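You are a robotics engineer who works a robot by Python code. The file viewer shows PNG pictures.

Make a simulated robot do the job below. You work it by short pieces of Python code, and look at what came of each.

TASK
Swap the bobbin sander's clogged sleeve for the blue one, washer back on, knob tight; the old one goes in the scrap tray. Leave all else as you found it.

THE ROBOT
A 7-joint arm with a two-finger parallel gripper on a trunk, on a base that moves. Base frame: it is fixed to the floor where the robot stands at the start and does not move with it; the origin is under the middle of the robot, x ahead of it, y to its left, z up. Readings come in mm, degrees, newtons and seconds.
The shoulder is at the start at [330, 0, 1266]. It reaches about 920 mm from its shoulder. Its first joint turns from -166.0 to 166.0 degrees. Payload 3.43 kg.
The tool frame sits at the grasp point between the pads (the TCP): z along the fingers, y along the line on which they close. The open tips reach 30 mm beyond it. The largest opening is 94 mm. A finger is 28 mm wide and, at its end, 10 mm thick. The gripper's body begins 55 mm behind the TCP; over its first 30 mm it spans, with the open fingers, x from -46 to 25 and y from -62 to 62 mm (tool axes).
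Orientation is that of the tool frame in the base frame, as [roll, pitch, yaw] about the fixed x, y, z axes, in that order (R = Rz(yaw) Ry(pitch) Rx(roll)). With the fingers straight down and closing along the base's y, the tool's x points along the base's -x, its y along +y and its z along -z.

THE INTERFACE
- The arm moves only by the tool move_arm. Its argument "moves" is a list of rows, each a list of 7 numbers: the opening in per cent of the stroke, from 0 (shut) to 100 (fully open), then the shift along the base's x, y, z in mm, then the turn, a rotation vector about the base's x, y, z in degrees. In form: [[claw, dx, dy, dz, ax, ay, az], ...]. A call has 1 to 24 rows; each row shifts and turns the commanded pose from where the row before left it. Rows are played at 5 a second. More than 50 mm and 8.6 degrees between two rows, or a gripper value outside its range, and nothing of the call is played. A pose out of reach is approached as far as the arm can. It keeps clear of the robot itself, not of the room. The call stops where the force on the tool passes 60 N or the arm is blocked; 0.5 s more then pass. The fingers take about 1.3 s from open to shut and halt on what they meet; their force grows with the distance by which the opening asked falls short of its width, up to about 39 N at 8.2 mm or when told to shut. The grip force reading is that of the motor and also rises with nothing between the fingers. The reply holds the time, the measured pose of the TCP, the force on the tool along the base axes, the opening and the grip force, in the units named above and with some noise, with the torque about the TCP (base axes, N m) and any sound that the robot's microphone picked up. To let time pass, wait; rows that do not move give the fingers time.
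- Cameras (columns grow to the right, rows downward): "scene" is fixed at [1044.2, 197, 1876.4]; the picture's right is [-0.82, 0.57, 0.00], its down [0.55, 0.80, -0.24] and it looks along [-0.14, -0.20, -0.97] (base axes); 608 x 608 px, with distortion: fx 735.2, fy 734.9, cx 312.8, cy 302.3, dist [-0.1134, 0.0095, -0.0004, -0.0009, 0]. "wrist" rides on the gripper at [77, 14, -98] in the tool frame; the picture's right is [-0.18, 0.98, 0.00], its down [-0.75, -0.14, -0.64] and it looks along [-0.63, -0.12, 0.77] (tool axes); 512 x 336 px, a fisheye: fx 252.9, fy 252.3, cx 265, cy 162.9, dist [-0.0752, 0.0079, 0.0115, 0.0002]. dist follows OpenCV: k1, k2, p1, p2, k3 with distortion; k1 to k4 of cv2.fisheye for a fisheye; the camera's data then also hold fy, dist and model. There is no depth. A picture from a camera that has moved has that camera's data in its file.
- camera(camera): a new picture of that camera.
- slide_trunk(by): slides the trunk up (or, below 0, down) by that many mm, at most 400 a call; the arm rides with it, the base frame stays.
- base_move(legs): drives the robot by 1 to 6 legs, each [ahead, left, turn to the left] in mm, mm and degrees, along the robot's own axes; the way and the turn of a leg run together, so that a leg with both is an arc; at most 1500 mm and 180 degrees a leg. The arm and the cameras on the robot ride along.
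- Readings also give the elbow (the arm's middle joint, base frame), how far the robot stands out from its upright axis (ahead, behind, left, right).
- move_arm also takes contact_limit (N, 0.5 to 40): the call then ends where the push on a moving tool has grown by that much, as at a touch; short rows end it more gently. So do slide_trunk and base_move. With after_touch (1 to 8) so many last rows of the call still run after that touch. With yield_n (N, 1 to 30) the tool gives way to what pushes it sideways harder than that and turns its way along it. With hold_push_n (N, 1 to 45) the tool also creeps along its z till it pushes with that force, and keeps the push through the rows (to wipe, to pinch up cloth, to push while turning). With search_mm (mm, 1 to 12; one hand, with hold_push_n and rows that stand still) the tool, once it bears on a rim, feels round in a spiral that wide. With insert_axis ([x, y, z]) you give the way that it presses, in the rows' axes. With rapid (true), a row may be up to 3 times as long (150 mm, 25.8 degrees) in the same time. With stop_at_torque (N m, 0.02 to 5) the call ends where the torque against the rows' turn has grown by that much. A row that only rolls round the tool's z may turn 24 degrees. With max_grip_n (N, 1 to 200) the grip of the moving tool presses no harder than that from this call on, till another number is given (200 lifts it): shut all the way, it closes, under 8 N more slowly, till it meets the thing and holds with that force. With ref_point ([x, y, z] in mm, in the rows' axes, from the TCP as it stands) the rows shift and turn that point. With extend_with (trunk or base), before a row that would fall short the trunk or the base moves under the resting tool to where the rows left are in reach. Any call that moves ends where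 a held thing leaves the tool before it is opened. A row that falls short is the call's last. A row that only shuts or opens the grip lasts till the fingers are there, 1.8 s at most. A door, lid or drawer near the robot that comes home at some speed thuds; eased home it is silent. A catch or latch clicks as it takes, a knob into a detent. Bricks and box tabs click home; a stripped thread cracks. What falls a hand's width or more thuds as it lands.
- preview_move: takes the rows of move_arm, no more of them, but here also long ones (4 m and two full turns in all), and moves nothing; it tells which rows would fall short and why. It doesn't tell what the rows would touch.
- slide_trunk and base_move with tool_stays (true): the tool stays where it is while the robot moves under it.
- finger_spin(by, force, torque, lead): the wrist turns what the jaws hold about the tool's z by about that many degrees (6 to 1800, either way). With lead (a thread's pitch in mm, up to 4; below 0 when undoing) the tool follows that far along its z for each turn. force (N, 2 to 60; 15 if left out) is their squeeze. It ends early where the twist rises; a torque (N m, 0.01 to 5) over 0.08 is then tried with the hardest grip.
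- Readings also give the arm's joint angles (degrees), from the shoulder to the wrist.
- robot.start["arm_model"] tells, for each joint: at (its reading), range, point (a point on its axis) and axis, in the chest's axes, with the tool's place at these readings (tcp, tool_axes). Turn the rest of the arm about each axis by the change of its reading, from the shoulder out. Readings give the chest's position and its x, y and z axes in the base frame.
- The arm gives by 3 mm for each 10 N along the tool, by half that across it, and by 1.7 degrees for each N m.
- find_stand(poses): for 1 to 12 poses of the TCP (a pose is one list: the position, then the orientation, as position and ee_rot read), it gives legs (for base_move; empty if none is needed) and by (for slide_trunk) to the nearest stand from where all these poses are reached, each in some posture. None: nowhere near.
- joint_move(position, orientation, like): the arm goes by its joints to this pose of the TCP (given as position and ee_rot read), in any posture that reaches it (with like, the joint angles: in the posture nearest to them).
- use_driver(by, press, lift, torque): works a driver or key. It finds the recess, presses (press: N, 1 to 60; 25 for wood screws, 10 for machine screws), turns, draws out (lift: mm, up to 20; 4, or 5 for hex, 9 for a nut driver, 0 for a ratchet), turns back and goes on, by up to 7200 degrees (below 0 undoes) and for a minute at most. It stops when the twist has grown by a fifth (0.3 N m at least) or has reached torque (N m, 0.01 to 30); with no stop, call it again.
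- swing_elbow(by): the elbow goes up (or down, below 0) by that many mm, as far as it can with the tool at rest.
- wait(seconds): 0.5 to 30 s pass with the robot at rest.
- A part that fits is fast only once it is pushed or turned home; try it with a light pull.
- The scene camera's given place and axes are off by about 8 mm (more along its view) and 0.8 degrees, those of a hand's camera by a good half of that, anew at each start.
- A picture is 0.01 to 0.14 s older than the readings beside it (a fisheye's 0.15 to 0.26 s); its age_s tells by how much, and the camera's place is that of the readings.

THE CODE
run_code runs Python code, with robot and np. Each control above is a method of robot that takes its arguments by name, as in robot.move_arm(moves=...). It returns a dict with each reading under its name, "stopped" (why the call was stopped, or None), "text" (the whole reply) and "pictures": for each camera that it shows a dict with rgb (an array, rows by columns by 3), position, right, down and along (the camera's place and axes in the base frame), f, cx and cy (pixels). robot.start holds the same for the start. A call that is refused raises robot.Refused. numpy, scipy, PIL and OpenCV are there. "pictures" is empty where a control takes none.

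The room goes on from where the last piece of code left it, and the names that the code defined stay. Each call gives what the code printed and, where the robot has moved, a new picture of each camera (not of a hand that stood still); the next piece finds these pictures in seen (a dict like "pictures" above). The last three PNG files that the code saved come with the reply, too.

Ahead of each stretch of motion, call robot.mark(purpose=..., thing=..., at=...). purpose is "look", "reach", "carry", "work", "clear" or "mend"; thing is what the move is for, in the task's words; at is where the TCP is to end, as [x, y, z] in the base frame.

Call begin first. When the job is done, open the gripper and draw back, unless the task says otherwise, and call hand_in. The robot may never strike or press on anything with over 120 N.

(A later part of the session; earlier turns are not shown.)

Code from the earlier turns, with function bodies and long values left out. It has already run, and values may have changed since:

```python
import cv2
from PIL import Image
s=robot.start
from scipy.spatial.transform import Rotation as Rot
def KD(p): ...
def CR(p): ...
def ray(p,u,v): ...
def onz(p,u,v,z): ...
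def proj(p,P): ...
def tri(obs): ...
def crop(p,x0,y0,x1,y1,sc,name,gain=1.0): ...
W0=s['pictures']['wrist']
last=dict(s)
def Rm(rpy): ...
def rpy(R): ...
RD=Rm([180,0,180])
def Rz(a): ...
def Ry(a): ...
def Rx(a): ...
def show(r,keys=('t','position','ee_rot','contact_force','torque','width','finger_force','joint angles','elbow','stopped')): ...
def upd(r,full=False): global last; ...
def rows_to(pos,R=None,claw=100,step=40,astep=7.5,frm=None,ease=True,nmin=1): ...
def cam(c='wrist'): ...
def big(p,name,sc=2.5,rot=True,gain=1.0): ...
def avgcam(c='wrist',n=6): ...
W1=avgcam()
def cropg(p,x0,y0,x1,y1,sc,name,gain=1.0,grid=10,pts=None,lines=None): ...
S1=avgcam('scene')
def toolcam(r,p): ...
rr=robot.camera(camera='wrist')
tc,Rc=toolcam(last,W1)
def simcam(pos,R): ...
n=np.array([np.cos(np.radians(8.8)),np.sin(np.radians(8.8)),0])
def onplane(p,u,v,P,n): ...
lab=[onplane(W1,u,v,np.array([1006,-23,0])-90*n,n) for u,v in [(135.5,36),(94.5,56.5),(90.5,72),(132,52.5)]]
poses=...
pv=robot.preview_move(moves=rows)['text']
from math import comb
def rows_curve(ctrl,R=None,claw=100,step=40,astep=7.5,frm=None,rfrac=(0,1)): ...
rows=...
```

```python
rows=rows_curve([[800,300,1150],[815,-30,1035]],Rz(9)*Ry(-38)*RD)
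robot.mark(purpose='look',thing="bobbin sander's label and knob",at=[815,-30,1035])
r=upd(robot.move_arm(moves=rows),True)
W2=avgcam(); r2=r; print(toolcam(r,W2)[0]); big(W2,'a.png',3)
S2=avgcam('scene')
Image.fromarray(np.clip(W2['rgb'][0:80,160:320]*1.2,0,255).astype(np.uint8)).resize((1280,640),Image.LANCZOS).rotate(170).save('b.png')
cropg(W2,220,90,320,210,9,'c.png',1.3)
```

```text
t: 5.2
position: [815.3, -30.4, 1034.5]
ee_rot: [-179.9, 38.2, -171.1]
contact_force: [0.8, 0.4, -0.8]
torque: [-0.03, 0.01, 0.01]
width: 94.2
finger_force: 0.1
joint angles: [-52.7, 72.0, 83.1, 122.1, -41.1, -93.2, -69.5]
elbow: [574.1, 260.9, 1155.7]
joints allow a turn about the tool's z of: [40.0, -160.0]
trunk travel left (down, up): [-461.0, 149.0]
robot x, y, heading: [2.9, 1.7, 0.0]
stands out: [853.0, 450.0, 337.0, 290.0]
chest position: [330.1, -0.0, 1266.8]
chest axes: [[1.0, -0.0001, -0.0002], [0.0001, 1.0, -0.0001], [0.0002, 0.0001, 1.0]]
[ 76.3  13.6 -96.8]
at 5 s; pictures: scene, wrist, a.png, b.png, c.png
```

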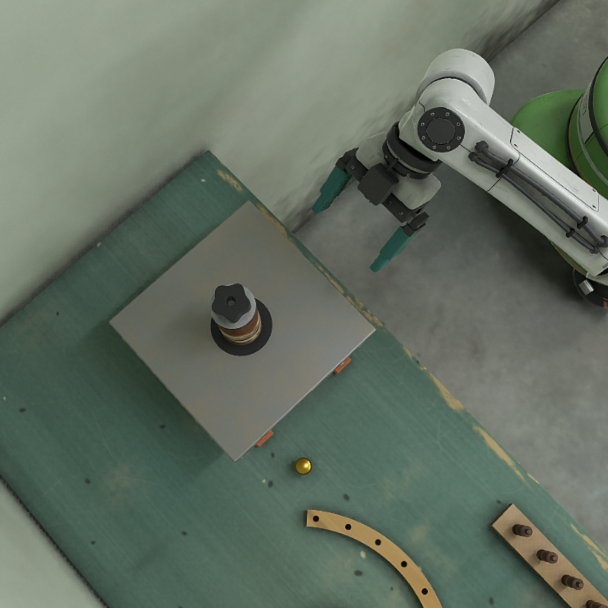

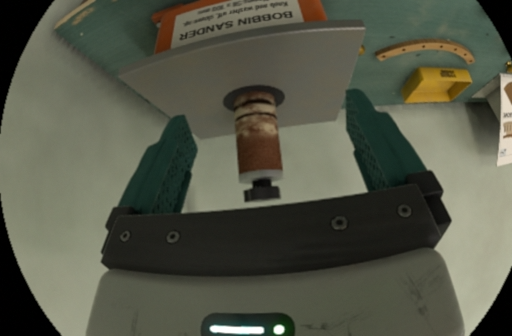

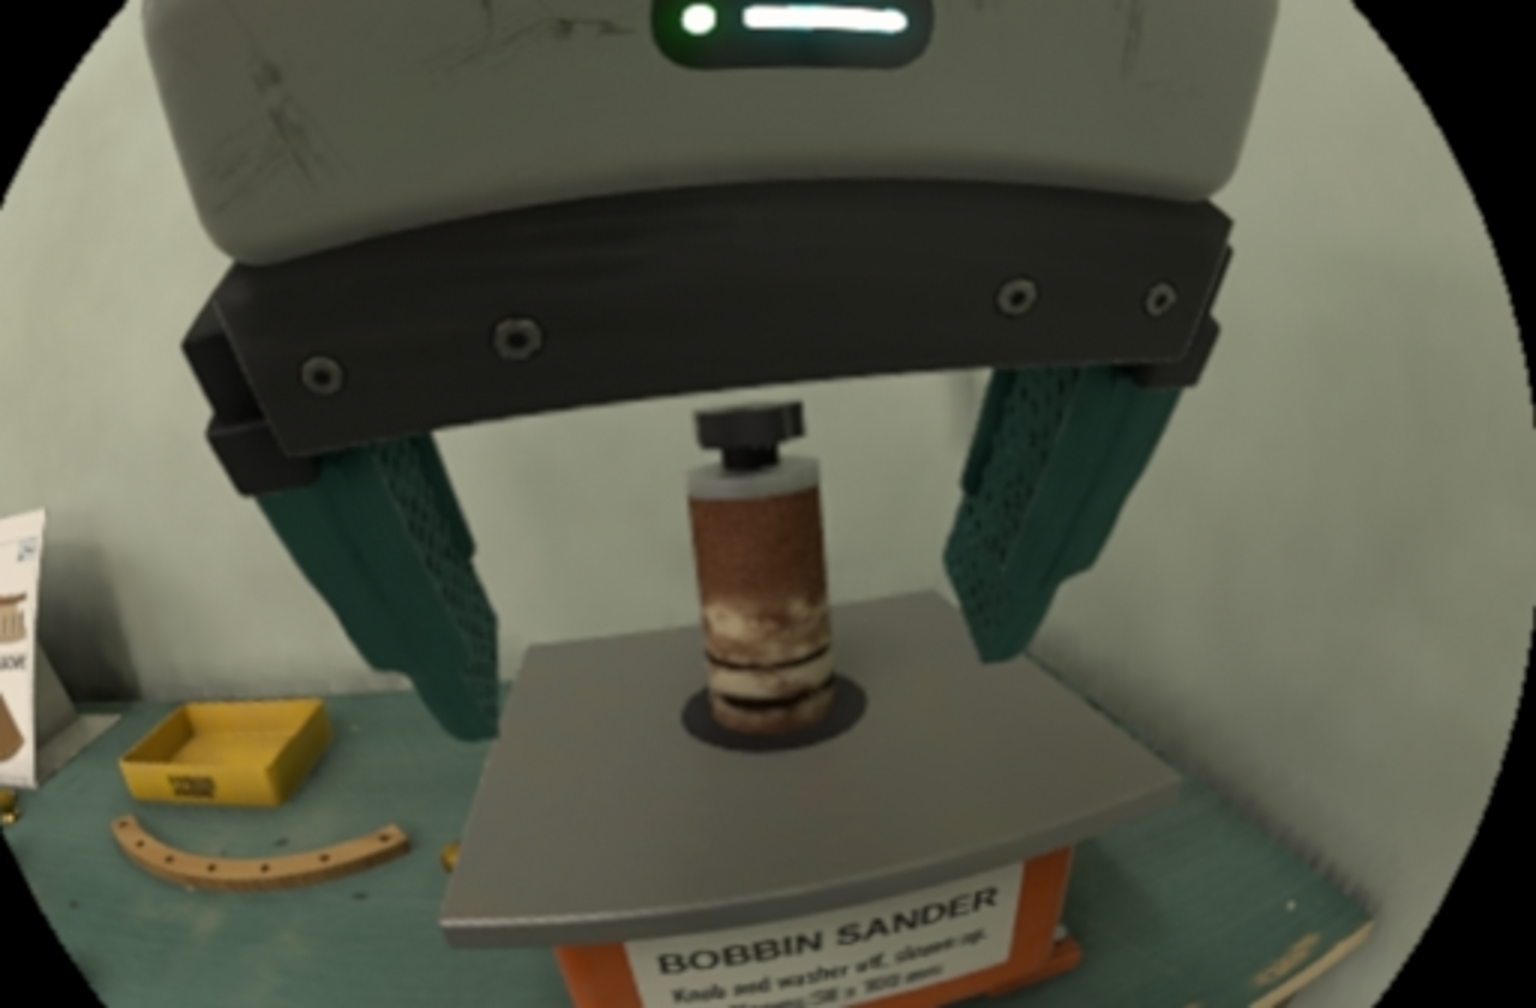

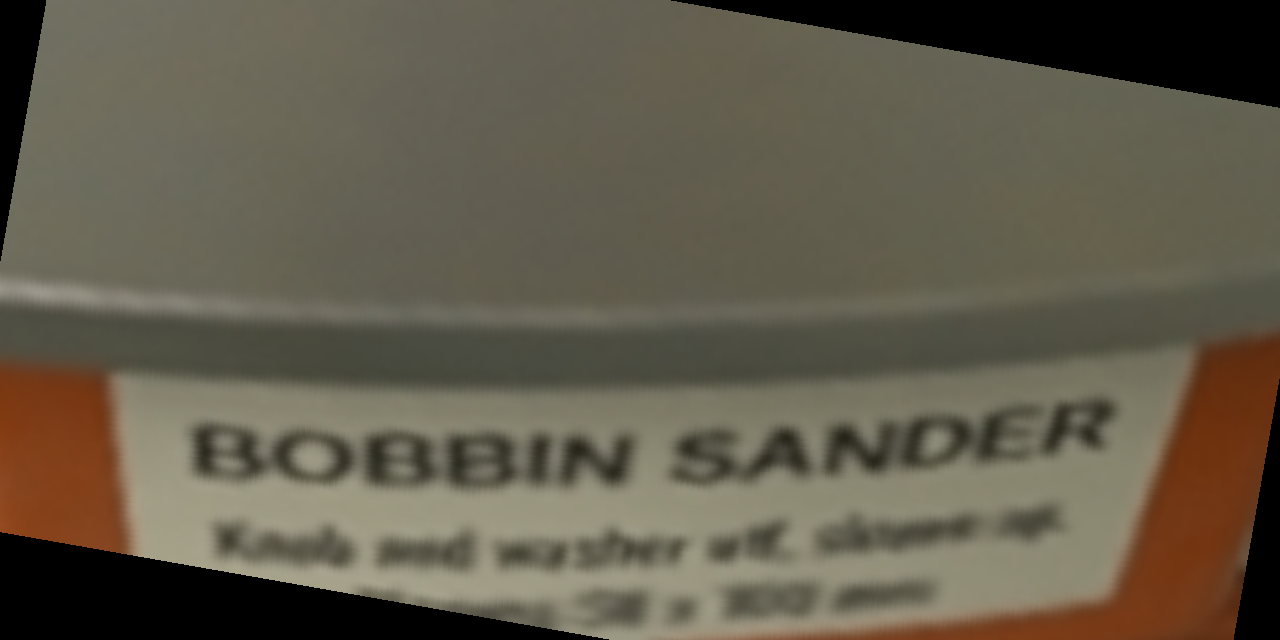

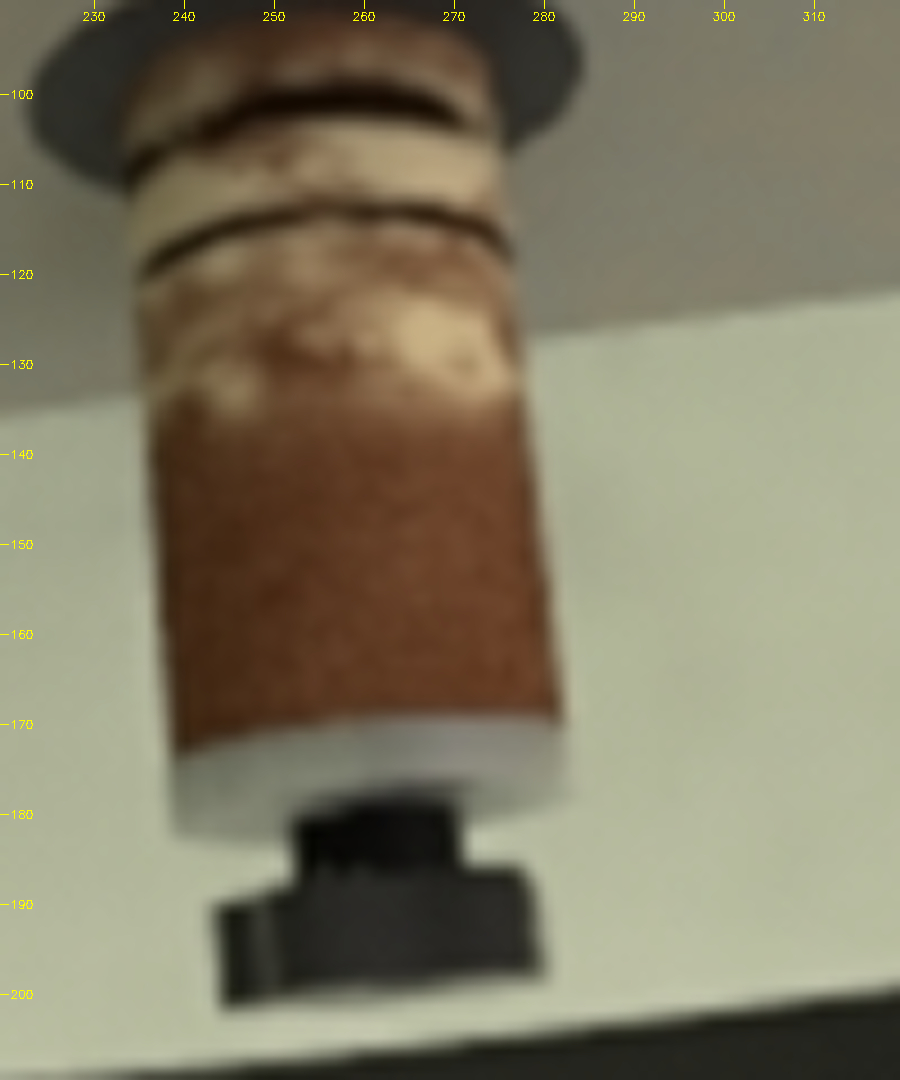

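```python
cropg(W2,100,0,240,150,8,'a.png',1.5)
cropg(W2,320,0,490,130,8,'b.png',1.5)
cropg(S2,290,130,440,350,6,'c.png',1.3)
print(tri([(W1,129,92),(W2,253.5,99),(S1,241.3,325.5)]),tri([(W1,129,92),(W2,253.5,99)]))
C=np.array([1006,-23,0.]); nn=C-W2['position']; nn[2]=0; nn/=np.linalg.norm(nn)
for name,(u,v) in dict(knobtopL=(244.3,201.7),knobtopR=(280.2,198.2),knobbotL=(243.2,190),knobbotR=(278,185.7),hubL=(252,181),hubR=(270.5,179),wtopL=(238.6,182),wtopR=(283,177.8),wbotL=(238.2,174),wbotR=(282.5,170),slL=(237,150),slR=(279.7,150),ringL=(222.6,102),ringR=(284.3,96.5)).items():
    print(name,onplane(W2,u,v,C,nn))
```

```text
(array([1008.3,  -27.4,  911.6]), [9.513133268353776, 8.29711559487692, 2.4811496739647114]) (array([1024.1,  -31.4,  903.3]), [7.717573862597499, 7.717573862597212])
knobtopL [1007.3  -55.8 1041.2]
knobtopR [1005.5  -11.2 1041.9]
knobbotL [1007.3  -55.6 1026.5]
knobbotR [1005.6  -12.  1026.1]
hubL [1006.8  -43.5 1016.4]
hubR [1005.9  -20.3 1016.6]
wtopL [1007.5  -60.4 1015.8]
wtopR [1005.3   -4.7 1016.9]
wbotL [1007.5  -59.9 1005.6]
wbotR [1005.3   -4.  1007. ]
slL [1007.4  -58.6  974.1]
slR [1005.3   -4.3  980.8]
ringL [1008.   -73.5  902. ]
ringR [1004.6   12.2  905.2]
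at 5 s; pictures: a.png, b.png, c.png
```

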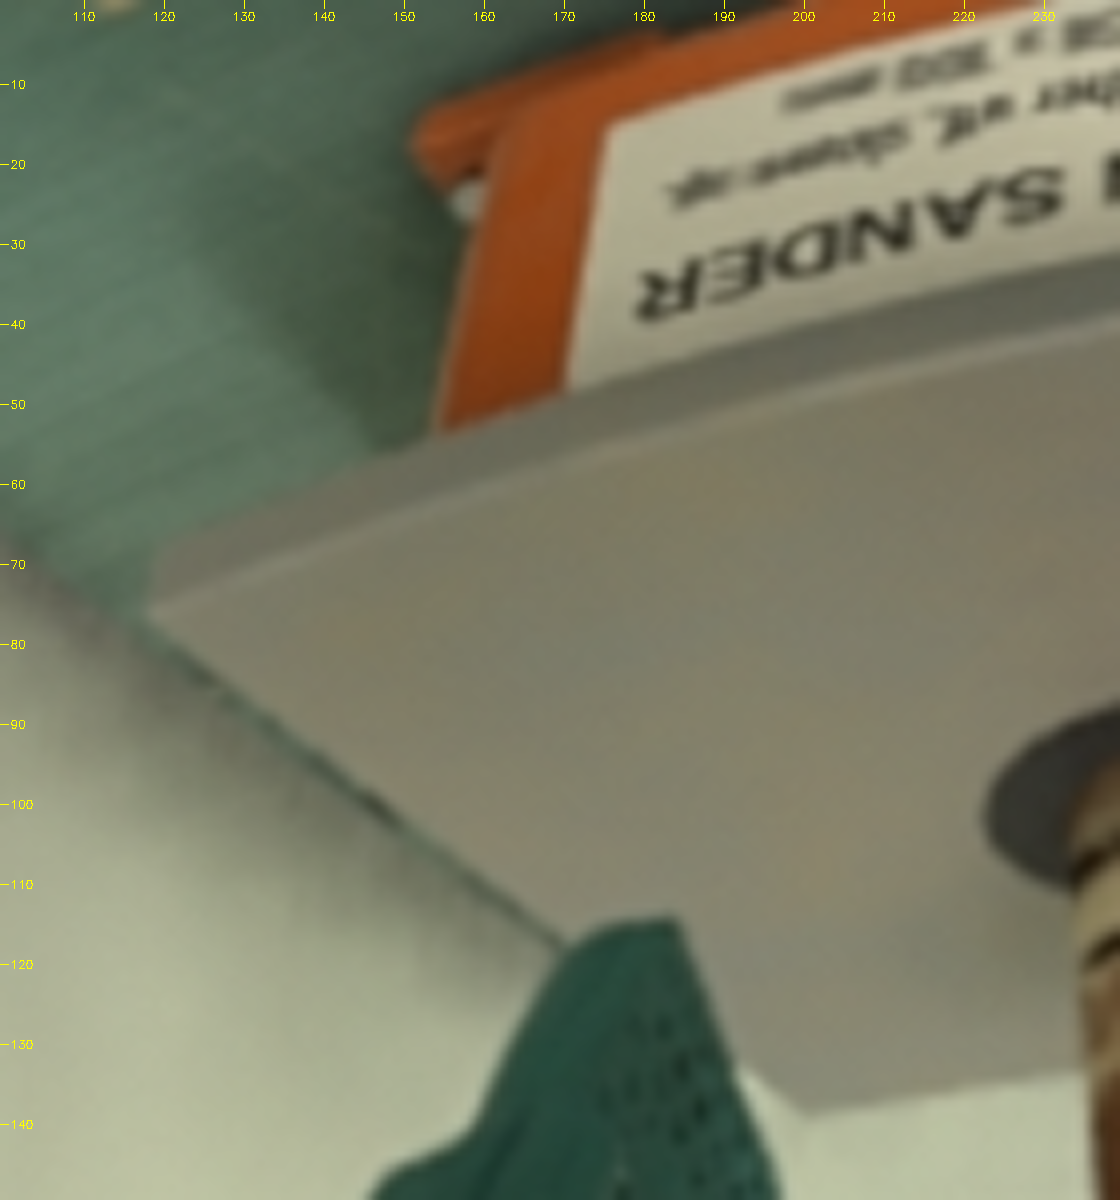

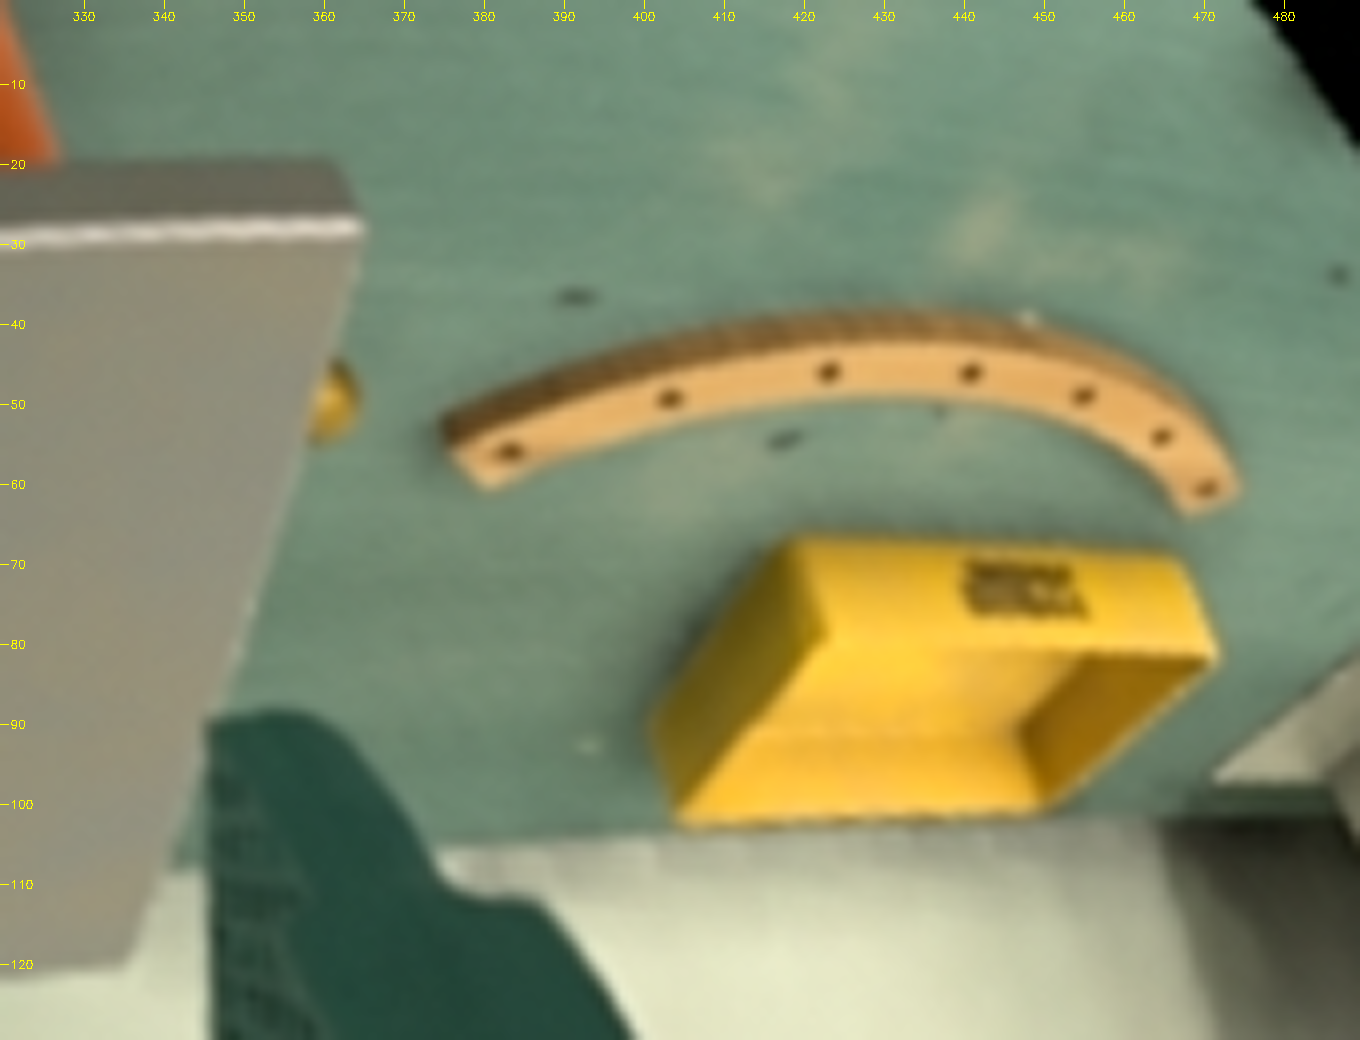

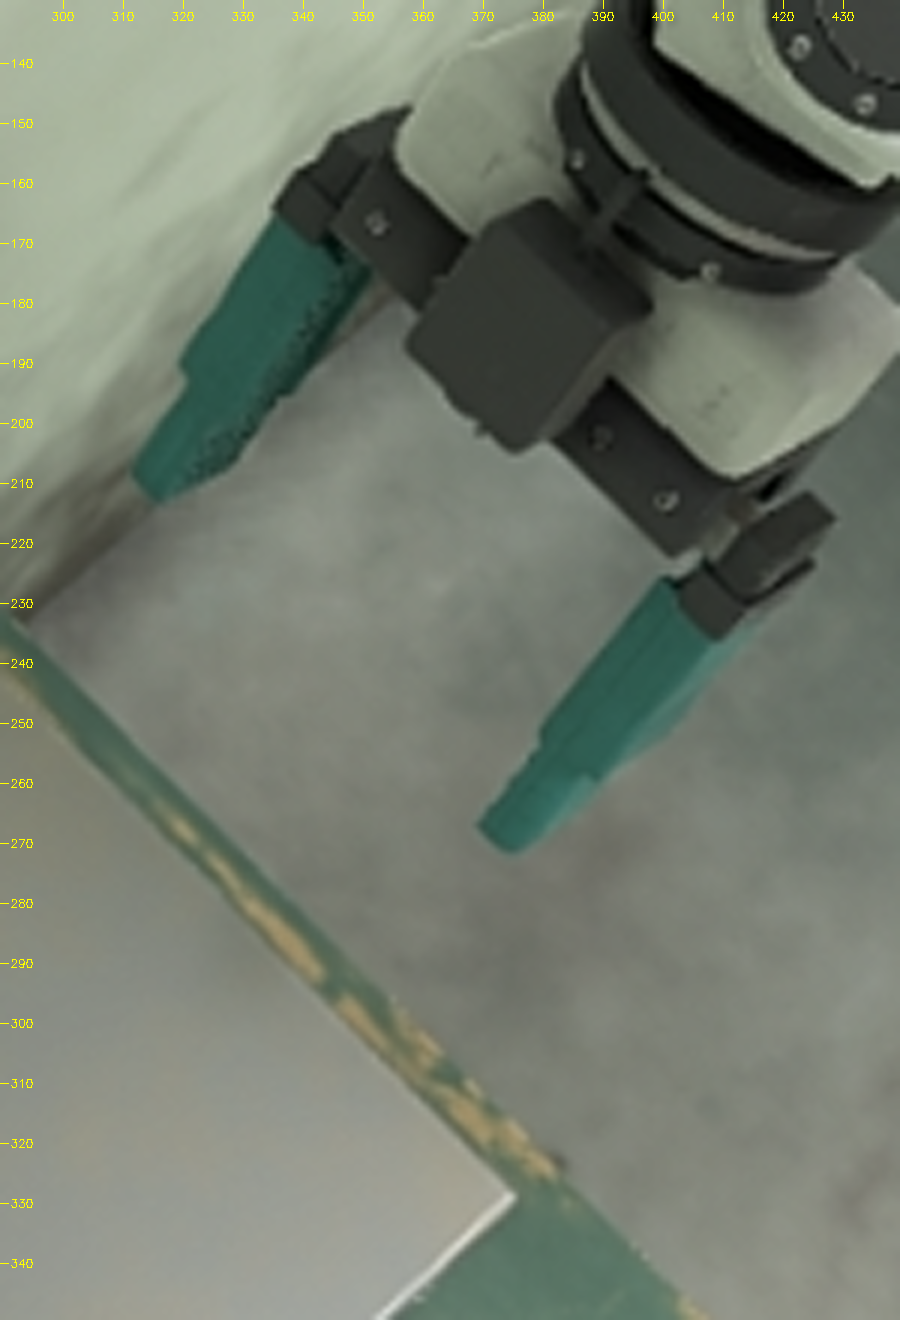

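```python
TC=np.array([77,14,-98.]); RC=np.array([[-0.1828,0.9831,0.0],[-0.7537,-0.1402,-0.642],[-0.6313,-0.1174,0.7665]]).T
u_,_,vt=np.linalg.svd(RC); RC=u_@vt
def toolp(TC=TC,RC=RC):
    p=dict(W2); p['position']=TC; p['right'],p['down'],p['along']=RC.T; return p
T0=toolp()
P=[[x,y,30] for x in (14,-14) for y in (-47.1,47.1)]
print(proj(T0,P))
cropg(W1,130,90,230,220,8,'a.png',1.6,pts=proj(T0,P))
cropg(W1,320,70,420,200,8,'b.png',1.6,pts=proj(T0,P))
cropg(W1,180,0,340,70,8,'c.png',1.4)
print(RC*100, toolcam(r2,W2)[1]*100)
```

```text
[[184.9 119.9]
 [342.3  94. ]
 [199.4 155.3]
 [343.3 133.9]]
[[-18.3 -75.4 -63.1]
 [ 98.3 -14.  -11.7]
 [ -0.  -64.2  76.7]] [[-18.4 -75.4 -63. ]
 [ 98.3 -14.1 -11.7]
 [ -0.1 -64.1  76.8]]
at 5 s; pictures: a.png, b.png, c.png
```

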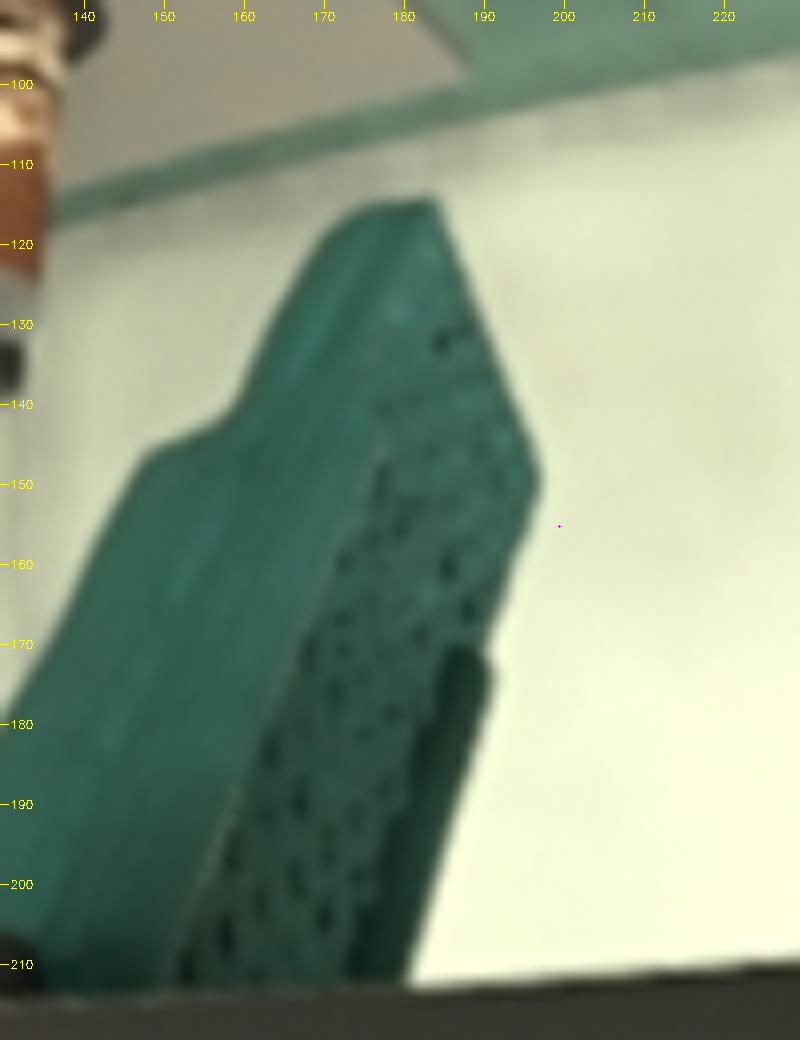

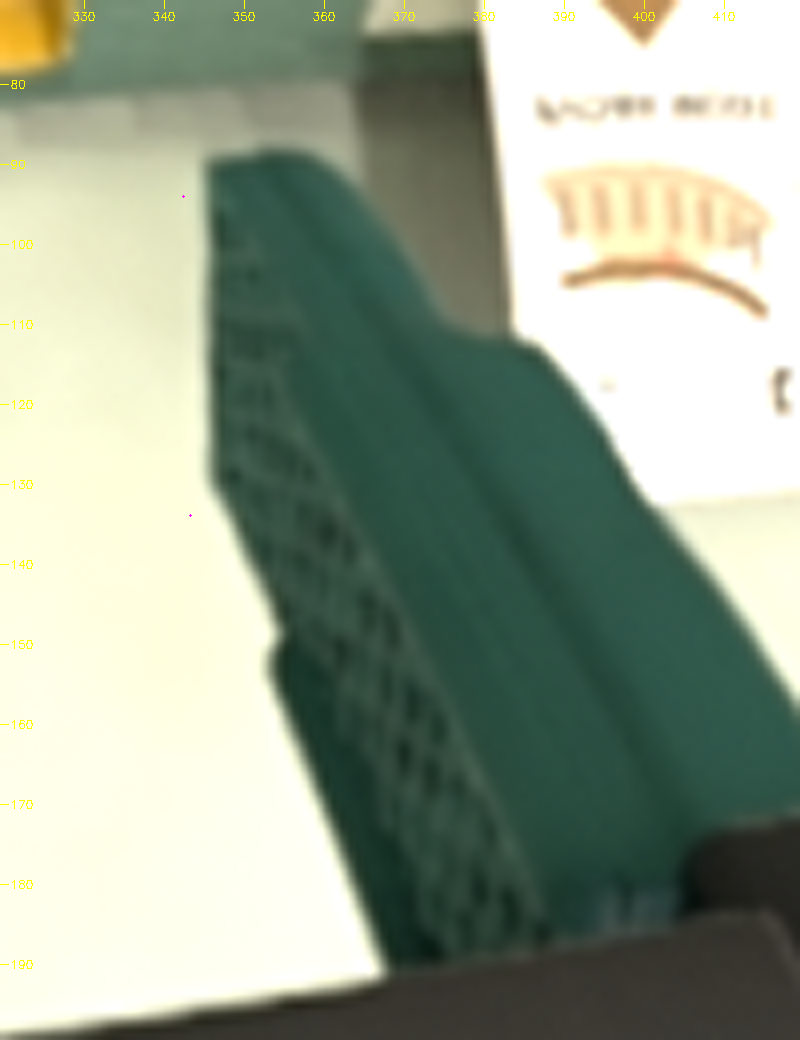

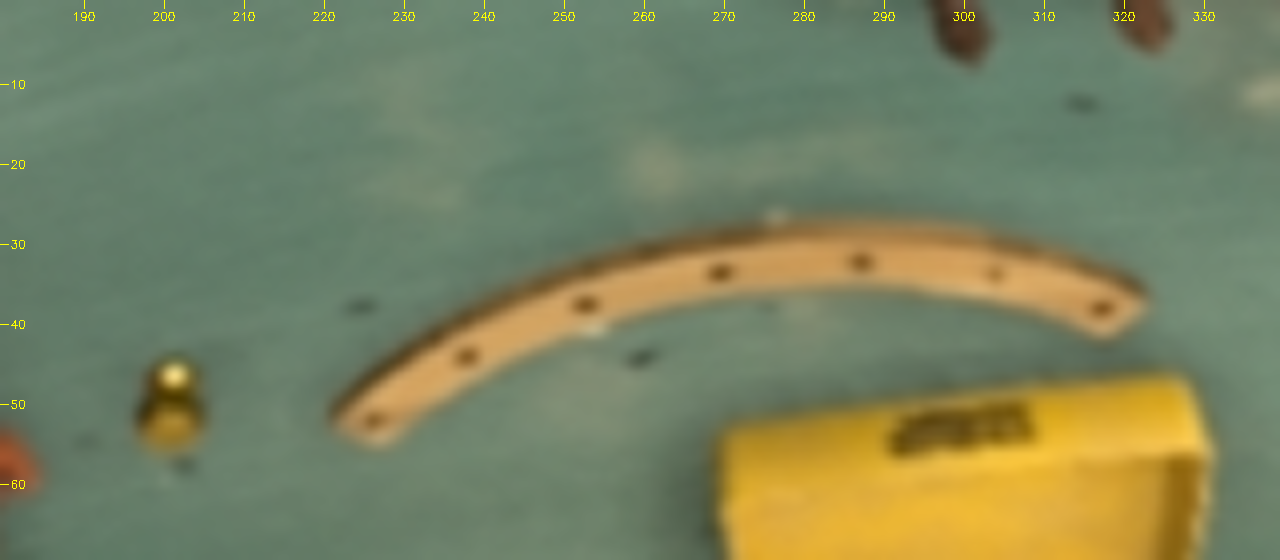

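```python
for i in range(3):
    p=cam(); print(p['position'],p['along']*1000)
from scipy.optimize import least_squares
views={'W1':W1,'W2':W2}
obs={ 'tabFL':{'S':(375.5,329),'W1':(142,51.5),'W2':(365.3,27.8)},
 'tabFR':{'S':(249.5,200.5),'W1':(70.5,86.3),'W2':(117,76)},
 'tabBL':{'S':(235.5,460.8),'W1':(188.5,99.3),'W2':(335.3,120)},
 'tabBR':{'S':(109,322.5),'W2':(200.5,139)},
 'h1':{'S':(315.7,518.5),'W1':(226.3,52.2),'W2':(383.3,56)},
 'h2':{'S':(347.7,526.5),'W1':(237.8,44),'W2':(403.3,49.3)},
 'h3':{'S':(377.7,541.8),'W1':(252.8,37.6),'W2':(423.1,46)},
 'h4':{'S':(403.5,563.8),'W1':(269.5,33.5),'W2':(440.9,46.1)},
 'h5':{'S':(424.5,591),'W1':(287.2,32.2),'W2':(455,48.9)},
 'h6':{'W1':(303.9,33.7),'W2':(464.7,54)},
 'h7':{'W1':(317.2,38),'W2':(470.3,60.5)},
 'b1':{'S':(346,497),'W1':(224.4,37.8),'W2':(391.5,36.6)},
 'b2':{'S':(358,572.8),'W1':(259.6,44.3),'W2':(417.5,54.4)},
 'b3':{'S':(491,600.3),'W1':(314.7,12.4),'W2':(486.8,33.8)},
 'trFR':{'W1':(269.5,63),'W2':(423,78.7)},
 'trFL':{'W1':(331,55.5),'W2':(472,81.7)},
 'trBL':{'W1':(327.5,77.7),'W2':(450,101)},
 'trBR':{'W1':(274.3,83.8),'W2':(404.2,102.7)},
 'trFRb':{'W1':(269.5,53.5),'W2':(418.7,66.5)},
 'trFLb':{'W1':(327.7,46.3),'W2':(467,69)},
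}
fing=[([14,-47.1,30],(184,114)),([14,47.1,30],(345.3,89.3)),([-14,-47.1,30],(197.6,149.5)),([-14,47.1,30],(346,129.7))]
def corr(p,x):
    q=dict(p); C=CR(p); u_,_,vt=np.linalg.svd(C); C=u_@vt
    q['position']=np.array(p['position'])+C@x[:3]; C2=C@Rot.from_rotvec(x[3:6],degrees=True).as_matrix()
    q['right'],q['down'],q['along']=C2.T
    if len(x)>6: q['f']=p['f']*(1+x[6]/100); q['fy']=p['fy']*(1+x[6]/100)
    return q
def toolpose(p):
    C=CR(p); u_,_,vt=np.linalg.svd(C); C=u_@vt
    R=C@RC.T; return np.array(p['position'])-R@TC,Rot.from_matrix(R)
sfing=[('W2',[-14,-47.1,30],(315.8,213.7)),('W2',[-14,47.1,30],(369,267)),('W2',[14,-47.1,30],(328.5,207))]
def BA(verbose=True,fs=0.3):
    names=list(obs); vn=list(views)
    X0=[tri([((S1 if k=='S' else views[k]),*uv) for k,uv in obs[n].items()])[0] for n in names]
    x0=np.r_[np.zeros(14+6*len(vn)),np.ravel(X0)]
    def unpack(x):
        V={k:corr(corr(views[k],x[14+6*i:20+6*i]),x[7:14]) for i,k in enumerate(vn)}; V['S']=corr(S1,x[:7])
        return V,dict(zip(names,x[14+6*len(vn):].reshape(-1,3)))
    def res(x):
        V,X=unpack(x); R=[]
        for k in V:
            ns=[n for n in names if k in obs[n]]
            if ns: R.append(((proj(V[k],[X[n] for n in ns])-np.array([obs[n][k] for n in ns]))/0.5).ravel())
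        R.append(((proj(corr(T0,x[7:14]),[f[0] for f in fing])-np.array([f[1] for f in fing]))/0.7).ravel())
        for k,P,uv in sfing:
            t,Rr=toolpose(views[k]); R.append((proj(V['S'],t+Rr.apply(P))[0]-uv)/1.0)
        R.append(x[:7]/np.array([5,5,8,.6,.6,.6,fs])); R.append(x[7:14]/np.array([3,3,4,.4,.4,.4,fs]))
        for i in range(len(vn)): R.append(x[14+6*i:20+6*i]/np.array([.8,.8,.8,.15,.15,.15]))
        for pre in ('tab','h','b'):
            z=np.array([X[n][2] for n in names if n.startswith(pre)]); R.append((z-z.mean())/0.5)
        return np.concatenate(R)
    sol=least_squares(res,x0,loss='soft_l1'); V,X=unpack(sol.x)
    if verbose:
        print('cost',sol.cost,len(sol.fun)-len(x0)); print('scene',np.round(sol.x[:7],2).tolist()); print('wrist',np.round(sol.x[7:14],2).tolist())
        for i,k in enumerate(vn): print(k,np.round(sol.x[14+6*i:20+6*i],2).tolist())
        for n in names: print(n,X[n],{k:np.round(proj(V[k],X[n])[0]-uv,1).tolist() for k,uv in obs[n].items()})
        print('fing',proj(corr(T0,sol.x[7:14]),[f[0] for f in fing])-np.array([f[1] for f in fing]))
        for k,P,uv in sfing:
            t,Rr=toolpose(views[k]); print('sf',proj(V['S'],t+Rr.apply(P))[0]-uv)
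    return sol.x,V,X
xs,V,X=BA()
```

```text
[ 694.8  -35.3 1063.4] [ 976.4   33.  -213.5]
[ 694.8  -35.3 1063.4] [ 976.4   33.  -213.5]
[ 694.8  -35.3 1063.4] [ 976.4   33.  -213.5]
cost 25.831958392220116 70
scene [-0.55, 0.21, -2.52, 0.34, 0.01, 0.3, -0.03]
wrist [0.96, 1.85, 4.2, -0.26, -0.4, -0.68, -0.03]
W1 [-0.26, -0.06, -0.31, 1.49, -0.44, -0.02]
W2 [0.54, -0.06, 0.48, -0.5, 0.14, 0.01]
tabFL [858.2  75.2 914. ] {'S': [0.1, 0.2], 'W1': [-0.0, 0.5], 'W2': [-0.1, -0.2]}
tabFR [ 894.2 -176.1  914. ] {'S': [-0.1, -0.1], 'W1': [-0.5, 0.1], 'W2': [0.3, -0.1]}
tabBL [1109.1  112.3  914.1] {'S': [-0.2, 0.0], 'W1': [-0.6, -0.3], 'W2': [0.5, -0.1]}
tabBR [1148.7 -138.9  913.9] {'S': [0.0, -0.1], 'W2': [0.1, 0.2]}
h1 [1068.1  235.4  793.1] {'S': [-0.1, -0.1], 'W1': [0.3, -0.3], 'W2': [-0.1, 0.1]}
h2 [1036.9  271.1  793.1] {'S': [0.1, -0.0], 'W1': [0.1, -0.0], 'W2': [-0.2, 0.1]}
h3 [1014.4  313.2  793.1] {'S': [0.1, 0.1], 'W1': [-0.1, -0.0], 'W2': [-0.1, 0.0]}
h4 [1002.3  359.2  793.1] {'S': [0.1, -0.0], 'W1': [0.1, 0.1], 'W2': [-0.2, -0.0]}
h5 [1000.2  407.   793.1] {'S': [0.1, 0.0], 'W1': [-0.1, 0.0], 'W2': [-0.1, 0.0]}
h6 [1009.1  454.3  793. ] {'W1': [-0.2, 0.2], 'W2': [0.2, 0.0]}
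h7 [1028.3  496.6  793.1] {'W1': [0.0, 0.0], 'W2': [-0.0, -0.0]}
b1 [1014.7  236.1  781.3] {'S': [-0.0, -0.0], 'W1': [0.1, -0.0], 'W2': [0.0, -0.0]}
b2 [1062.5  333.1  781.2] {'S': [-0.0, -0.1], 'W1': [0.2, -0.0], 'W2': [0.0, 0.1]}
b3 [929.9 476.  781.3] {'S': [-0.1, 0.0], 'W1': [0.0, -0.0], 'W2': [0.0, -0.1]}
trFR [1103.5  357.6  821.7] {'W1': [0.0, -1.1], 'W2': [-0.1, 0.5]}
trFL [1084.   544.4  820.1] {'W1': [-0.0, 0.4], 'W2': [0.1, -0.3]}
trBL [1218.1  563.   821. ] {'W1': [-0.0, 0.1], 'W2': [0.0, -0.0]}
trBR [1236.4  376.3  824.4] {'W1': [0.0, -0.1], 'W2': [-0.0, 0.0]}
trFRb [1105.5  361.7  785.8] {'W1': [-0.0, -0.4], 'W2': [-0.1, 0.3]}
trFLb [1082.3  542.6  782.6] {'W1': [-0.0, 0.0], 'W2': [0.0, -0.0]}
fing [[-0.3 -0.2]
 [-0.1 -0.6]
 [ 0.7  0.9]
 [-0.1  0.3]]
sf [0.1 0.5]
sf [ 0.2 -0.7]
sf [-0.2  0.9]
at 5 s; pictures: none, as the robot has not moved
```

```python
def g(p,b): return cv2.cvtColor(p['rgb'].astype(np.float32),cv2.COLOR_RGB2GRAY)[b[1]:b[3],b[0]:b[2]]
b=(200,5,340,195); win=cv2.createHanningWindow((b[2]-b[0],b[3]-b[1]),cv2.CV_32F)
for i in range(5):
    p=cam(); print(p['age_s'],np.round(cv2.phaseCorrelate(g(W2,b).copy(),g(p,b).copy(),win)[0],2).tolist())
print(W1['age_s'],W2['age_s'])
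print(toolpose(W1)[0],rpy(toolpose(W1)[1]),toolpose(W2)[0],rpy(toolpose(W2)[1]))
am=s['arm_model']
def FK(q,chest,axes=np.eye(3)):
    T=np.eye(4)
    for i in range(7):
        R=Rot.from_rotvec(np.array(am['axis'][i])*np.radians(q[i]-am['at'][i])).as_matrix(); p=np.array(am['point'][i])
        M=np.eye(4); M[:3,:3]=R; M[:3,3]=p-R@p; T=T@M
    A=np.array(axes).T
    return np.array(chest)+A@(T[:3,:3]@np.array(am['tcp'])+T[:3,3]),Rot.from_matrix(A@T[:3,:3]@np.array(am['tool_axes']).T)
for q,c in (([-116.2, 79.9, 58.2, 124.2, -89.0, -83.5, -14.6],[330.0, 0.1, 1267.1]),(r2['joint angles'],r2['chest position'])):
    p,R=FK(q,c); print(p,rpy(R))
```

```text
0.261 [-0.04, 0.01]
0.261 [-0.03, 0.02]
0.261 [-0.02, 0.04]
0.261 [-0.03, 0.01]
0.261 [-0.01, 0.01]
0.258 0.261
[ 602.9  301.6 1229. ] [179.90489208763282, 39.80725136349719, -171.05468431425862] [ 816.6  -30.5 1033.8] [-179.9939503347582, 38.116063778483785, -171.15596289938037]
[ 601.3  300.4 1232.9] [179.99592974773478, 39.74794155885371, -170.8041831769859]
[ 816.4  -30.3 1036.6] [-179.94601392965802, 38.23681450218774, -171.06568195009072]
at 5 s; pictures: none, as the robot has not moved
```

```python
r=upd(robot.wait(seconds=0.5),True)
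W2b=avgcam(); S2b=avgcam('scene')
print(np.round(cv2.phaseCorrelate(g(W2,b).copy(),g(W2b,b).copy(),win)[0],2).tolist(), toolpose(W2b)[0],rpy(toolpose(W2b)[1]))
def track(pa,pb,uv,h=7,sr=14):
    A=cv2.cvtColor(pa['rgb'].astype(np.float32),cv2.COLOR_RGB2BGR); B=cv2.cvtColor(pb['rgb'].astype(np.float32),cv2.COLOR_RGB2BGR)
    t=cv2.getRectSubPix(A,(2*h+1,2*h+1),tuple(map(float,uv))); w=cv2.getRectSubPix(B,(2*(h+sr)+1,2*(h+sr)+1),tuple(map(float,uv)))
    k=6; t=cv2.resize(t,None,fx=k,fy=k,interpolation=cv2.INTER_CUBIC); w=cv2.resize(w,None,fx=k,fy=k,interpolation=cv2.INTER_CUBIC)
    m=cv2.matchTemplate(w,t,cv2.TM_CCOEFF_NORMED); _,mx,_,l=cv2.minMaxLoc(m)
    return (uv[0]+l[0]/k-sr,uv[1]+l[1]/k-sr),mx
for n_ in obs:
    uv,q=track(W2,W2b,obs[n_]['W2']); print(n_,np.array(uv)-obs[n_]['W2'],round(q,3))
cropg(W2b,210,80,310,210,9,'c.png',1.3)
```

```text
t: 5.7
position: [815.3, -30.7, 1034.6]
ee_rot: [179.9, 38.2, -171.2]
contact_force: [0.8, 0.5, 0.2]
mean force: [0.3, 0.21, 0.17]
torque: [0.01, -0.02, 0.01]
width: 94.2
finger_force: 0.1
joint angles: [-52.5, 72.0, 83.1, 122.0, -41.2, -93.3, -69.5]
elbow: [574.7, 258.4, 1154.2]
trunk travel left (down, up): [-461.0, 149.0]
robot x, y, heading: [2.9, 1.7, 0.0]
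stands out: [853.0, 450.0, 336.0, 290.0]
chest position: [330.1, -0.0, 1266.8]
chest axes: [[1.0, 0.0, -0.0002], [0.0, 1.0, -0.0001], [0.0002, 0.0001, 1.0]]
[0.64, 1.38] [ 816.7  -30.4 1033.9] [179.91294020154146, 38.13007799521853, -171.25641337842495]
tabFL [-0.2  0.8] 0.997
tabFR [0.  1.3] 0.91
tabBL [0.2 1.2] 0.993
tabBR [0.7 1.8] 0.984
h1 [-0.3  0.8] 0.993
h2 [-0.5  0.7] 0.996
h3 [-0.5  0.5] 0.994
h4 [-0.7  0.3] 0.988
h5 [-0.7  0.3] 0.991
h6 [-0.7  0.2] 0.996
h7 [-0.7  0.2] 0.998
b1 [-0.5  0.8] 0.99
b2 [-0.7  0.7] 0.997
b3 [-0.8 -0.2] 0.945
trFR [-0.3  0.3] 0.999
trFL [-0.5  0.2] 0.998
trBL [-0.3  0.3] 0.995
trBR [-0.3  0.7] 0.994
trFRb [-0.3  0.5] 0.999
trFLb [-0.7  0.2] 0.997
at 6 s; pictures: scene, wrist, c.png
```

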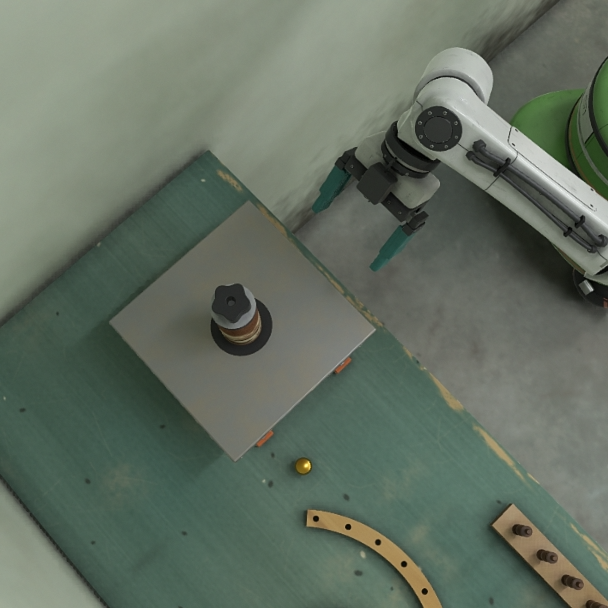

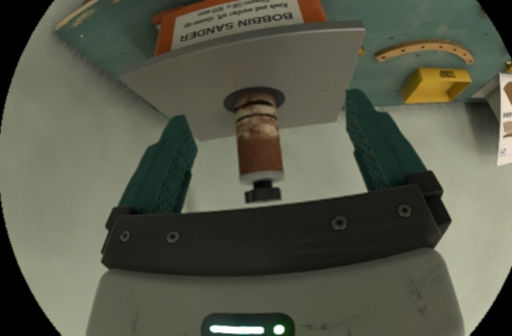

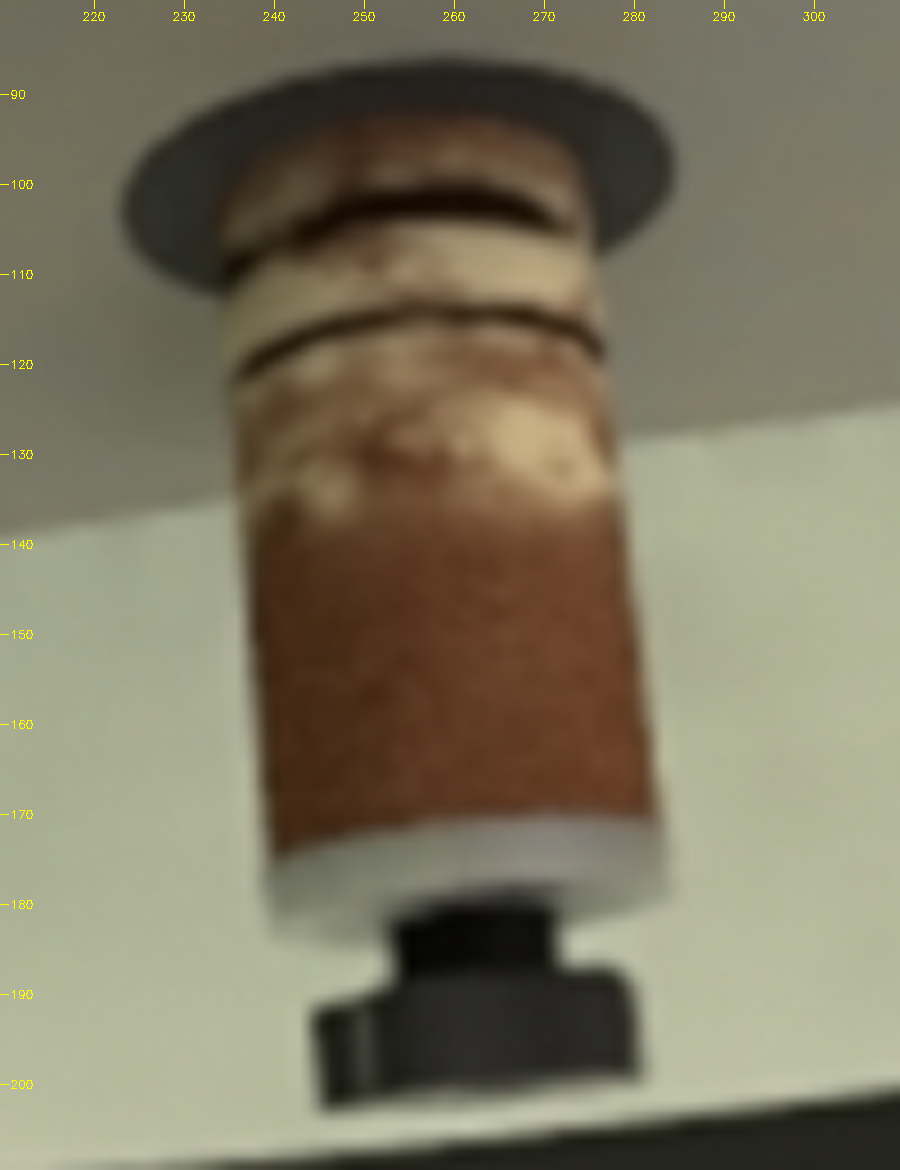

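```python
for n_ in obs:
    uv,q=track(W2,W2b,obs[n_]['W2']); obs[n_]['W2']=uv
obs['tabFR']['W2']=(117.3,77.8)
views['W2']=W2b
sfing=[(k,P,track(S2,S2b,uv)[0]) for k,P,uv in sfing]; print(sfing)
loose={'W1':np.array([8,8,8,2,1,1.])}
def BA(verbose=True,fs=0.3):
    names=list(obs); vn=list(views)
    X0=[tri([((S1 if k=='S' else views[k]),*uv) for k,uv in obs[n].items()])[0] for n in names]
    x0=np.r_[np.zeros(14+6*len(vn)),np.ravel(X0)]
    def unpack(x):
        V={k:corr(corr(views[k],x[14+6*i:20+6*i]),x[7:14]) for i,k in enumerate(vn)}; V['S']=corr(S1,x[:7])
        return V,dict(zip(names,x[14+6*len(vn):].reshape(-1,3)))
    def res(x):
        V,X=unpack(x); R=[]
        for k in V:
            ns=[n for n in names if k in obs[n]]
            if ns: R.append(((proj(V[k],[X[n] for n in ns])-np.array([obs[n][k] for n in ns]))/0.4).ravel())
        R.append(((proj(corr(T0,x[7:14]),[f[0] for f in fing])-np.array([f[1] for f in fing]))/0.7).ravel())
        for k,P,uv in sfing:
            t,Rr=toolpose(views[k]); R.append((proj(V['S'],t+Rr.apply(P))[0]-uv)/1.0)
        R.append(x[:7]/np.array([5,5,8,.6,.6,.6,fs])); R.append(x[7:14]/np.array([3,3,4,.4,.4,.4,fs]))
        for i,k in enumerate(vn): R.append(x[14+6*i:20+6*i]/loose.get(k,np.array([.6,.6,.6,.12,.12,.12])))
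        for pre in ('tab','h','b'):
            z=np.array([X[n][2] for n in names if n.startswith(pre)]); R.append((z-z.mean())/0.5)
        return np.concatenate(R)
    sol=least_squares(res,x0); V,X=unpack(sol.x)
    print('cost',sol.cost,len(sol.fun)-len(x0)); print('scene',np.round(sol.x[:7],2).tolist()); print('wrist',np.round(sol.x[7:14],2).tolist())
    for i,k in enumerate(vn): print(k,np.round(sol.x[14+6*i:20+6*i],2).tolist())
    if verbose:
        for n in names: print(n,X[n],{k:np.round(proj(V[k],X[n])[0]-uv,1).tolist() for k,uv in obs[n].items()})
        print('fing',(proj(corr(T0,sol.x[7:14]),[f[0] for f in fing])-np.array([f[1] for f in fing])).ravel())
        for k,P,uv in sfing:
            t,Rr=toolpose(views[k]); print('sf',proj(V['S'],t+Rr.apply(P))[0]-uv)
    return sol.x,V,X
xs,V,X=BA()
C=np.mean([X[k] for k in X if k.startswith('tab')],0); print(C,onz(V['S'],241.3,325.5,C[2]))
nn=C-V['W2']['position']; nn[2]=0; nn/=np.linalg.norm(nn)
stack=dict(knobtopL=(245.2,203),knobtopR=(281,199.5),knobbotL=(244,191.3),knobbotR=(279,187),hubL=(252.7,182),hubR=(271.3,180.3),wtopL=(239.3,183.3),wtopR=(284.2,179),wbotL=(238.8,175.6),wbotR=(283.5,171.4),slL=(237.3,150),slR=(280,146),ringL=(223.2,103.5),ringR=(284.6,98))
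for name,(u,v) in stack.items(): print(name,onplane(V['W2'],u,v,C,nn))
print('blue',onz(V['W1'],375,36.5,X['b1'][2]+100),onz(V['W1'],362.5,10,X['b1'][2]))
```

```text
[('W2', [-14, -47.1, 30], (315.8, 213.53333333333333)), ('W2', [-14, 47.1, 30], (368.6666666666667, 266.3333333333333)), ('W2', [14, -47.1, 30], (328.0, 206.83333333333334))]
cost 15.904961959865997 70
scene [-1.31, 1.5, -1.05, 0.39, 0.12, -0.06, -0.01]
wrist [-0.66, 1.58, 3.99, -0.39, 0.18, -0.51, 0.03]
W1 [-0.37, 5.16, -0.85, 2.1, -0.81, -0.07]
W2 [0.22, -0.13, 0.13, -0.01, 0.04, 0.01]
tabFL [857.   75.5 914.1] {'S': [0.0, -0.0], 'W1': [0.1, 0.2], 'W2': [-0.0, -0.0]}
tabFR [ 894.5 -174.8  914.1] {'S': [-0.0, -0.2], 'W1': [-0.2, 0.1], 'W2': [0.2, -0.0]}
tabBL [1107.4  114.3  914.2] {'S': [-0.2, 0.0], 'W1': [-0.4, -0.1], 'W2': [0.3, -0.2]}
tabBR [1148.3 -135.6  914.1] {'S': [0.1, 0.1], 'W2': [-0.2, 0.1]}
h1 [1065.3  236.9  793.8] {'S': [-0.0, -0.1], 'W1': [0.4, -0.1], 'W2': [-0.2, -0.0]}
h2 [1034.   272.3  793.6] {'S': [0.1, -0.0], 'W1': [0.2, 0.1], 'W2': [-0.2, 0.1]}
h3 [1011.4  314.3  793.7] {'S': [0.1, 0.1], 'W1': [-0.1, 0.0], 'W2': [-0.1, -0.0]}
h4 [999.  360.2 793.7] {'S': [0.1, -0.0], 'W1': [0.1, 0.1], 'W2': [-0.1, -0.0]}
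h5 [996.7 407.9 793.7] {'S': [0.0, 0.1], 'W1': [-0.1, 0.0], 'W2': [-0.0, -0.1]}
h6 [1005.6  455.4  793.5] {'W1': [-0.2, 0.1], 'W2': [0.2, 0.1]}
h7 [1024.6  497.8  793.7] {'W1': [0.0, 0.0], 'W2': [-0.0, -0.0]}
b1 [1012.1  237.3  781.9] {'S': [-0.1, -0.1], 'W1': [0.1, 0.1], 'W2': [0.0, -0.1]}
b2 [1059.3  334.4  781.9] {'S': [-0.1, -0.1], 'W1': [0.2, 0.1], 'W2': [0.2, -0.0]}
b3 [926.  476.5 781.9] {'S': [-0.0, 0.1], 'W1': [-0.1, -0.2], 'W2': [0.1, 0.1]}
trFR [1099.9  358.9  822.7] {'W1': [0.0, -0.9], 'W2': [-0.2, 0.7]}
trFL [1079.2  545.2  821.3] {'W1': [-0.0, 0.3], 'W2': [0.1, -0.3]}
trBL [1211.6  563.7  822.6] {'W1': [-0.0, 0.2], 'W2': [0.0, -0.1]}
trBR [1231.1  377.7  825.5] {'W1': [-0.0, 0.2], 'W2': [0.0, -0.1]}
trFRb [1101.1  363.   786.9] {'W1': [-0.0, -0.3], 'W2': [-0.0, 0.2]}
trFLb [1078.2  543.9  783.3] {'W1': [-0.0, 0.1], 'W2': [0.0, -0.1]}
fing [-0.3 -0.2 -0.1 -0.6  0.5  0.9 -0.3  0.1]
sf [-0.1  0.2]
sf [0.1 0. ]
sf [0.2 0.8]
[1001.8  -30.2  914.1] [1002.6  -30.6  914.1]
knobtopL [1002.2  -53.3 1046.6]
knobtopR [1001.4  -10.3 1046.9]
knobbotL [1002.2  -53.4 1032.3]
knobbotR [1001.4  -10.9 1031.6]
hubL [1002.   -41.8 1022.1]
hubR [1001.6  -19.3 1022.4]
wtopL [1002.3  -58.2 1022. ]
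wtopR [1001.3   -3.5 1022.6]
wbotL [1002.3  -57.9 1012.5]
wbotR [1001.3   -3.3 1013.2]
slL [1002.3  -57.   980.2]
slR [1001.3   -3.7  980.8]
ringL [1002.5  -71.4  913.4]
ringR [1001.1   10.9  914.8]
blue [903.9 607.4 881.9] [903.2 608.3 781.9]
at 6 s; pictures: none, as the robot has not moved
```

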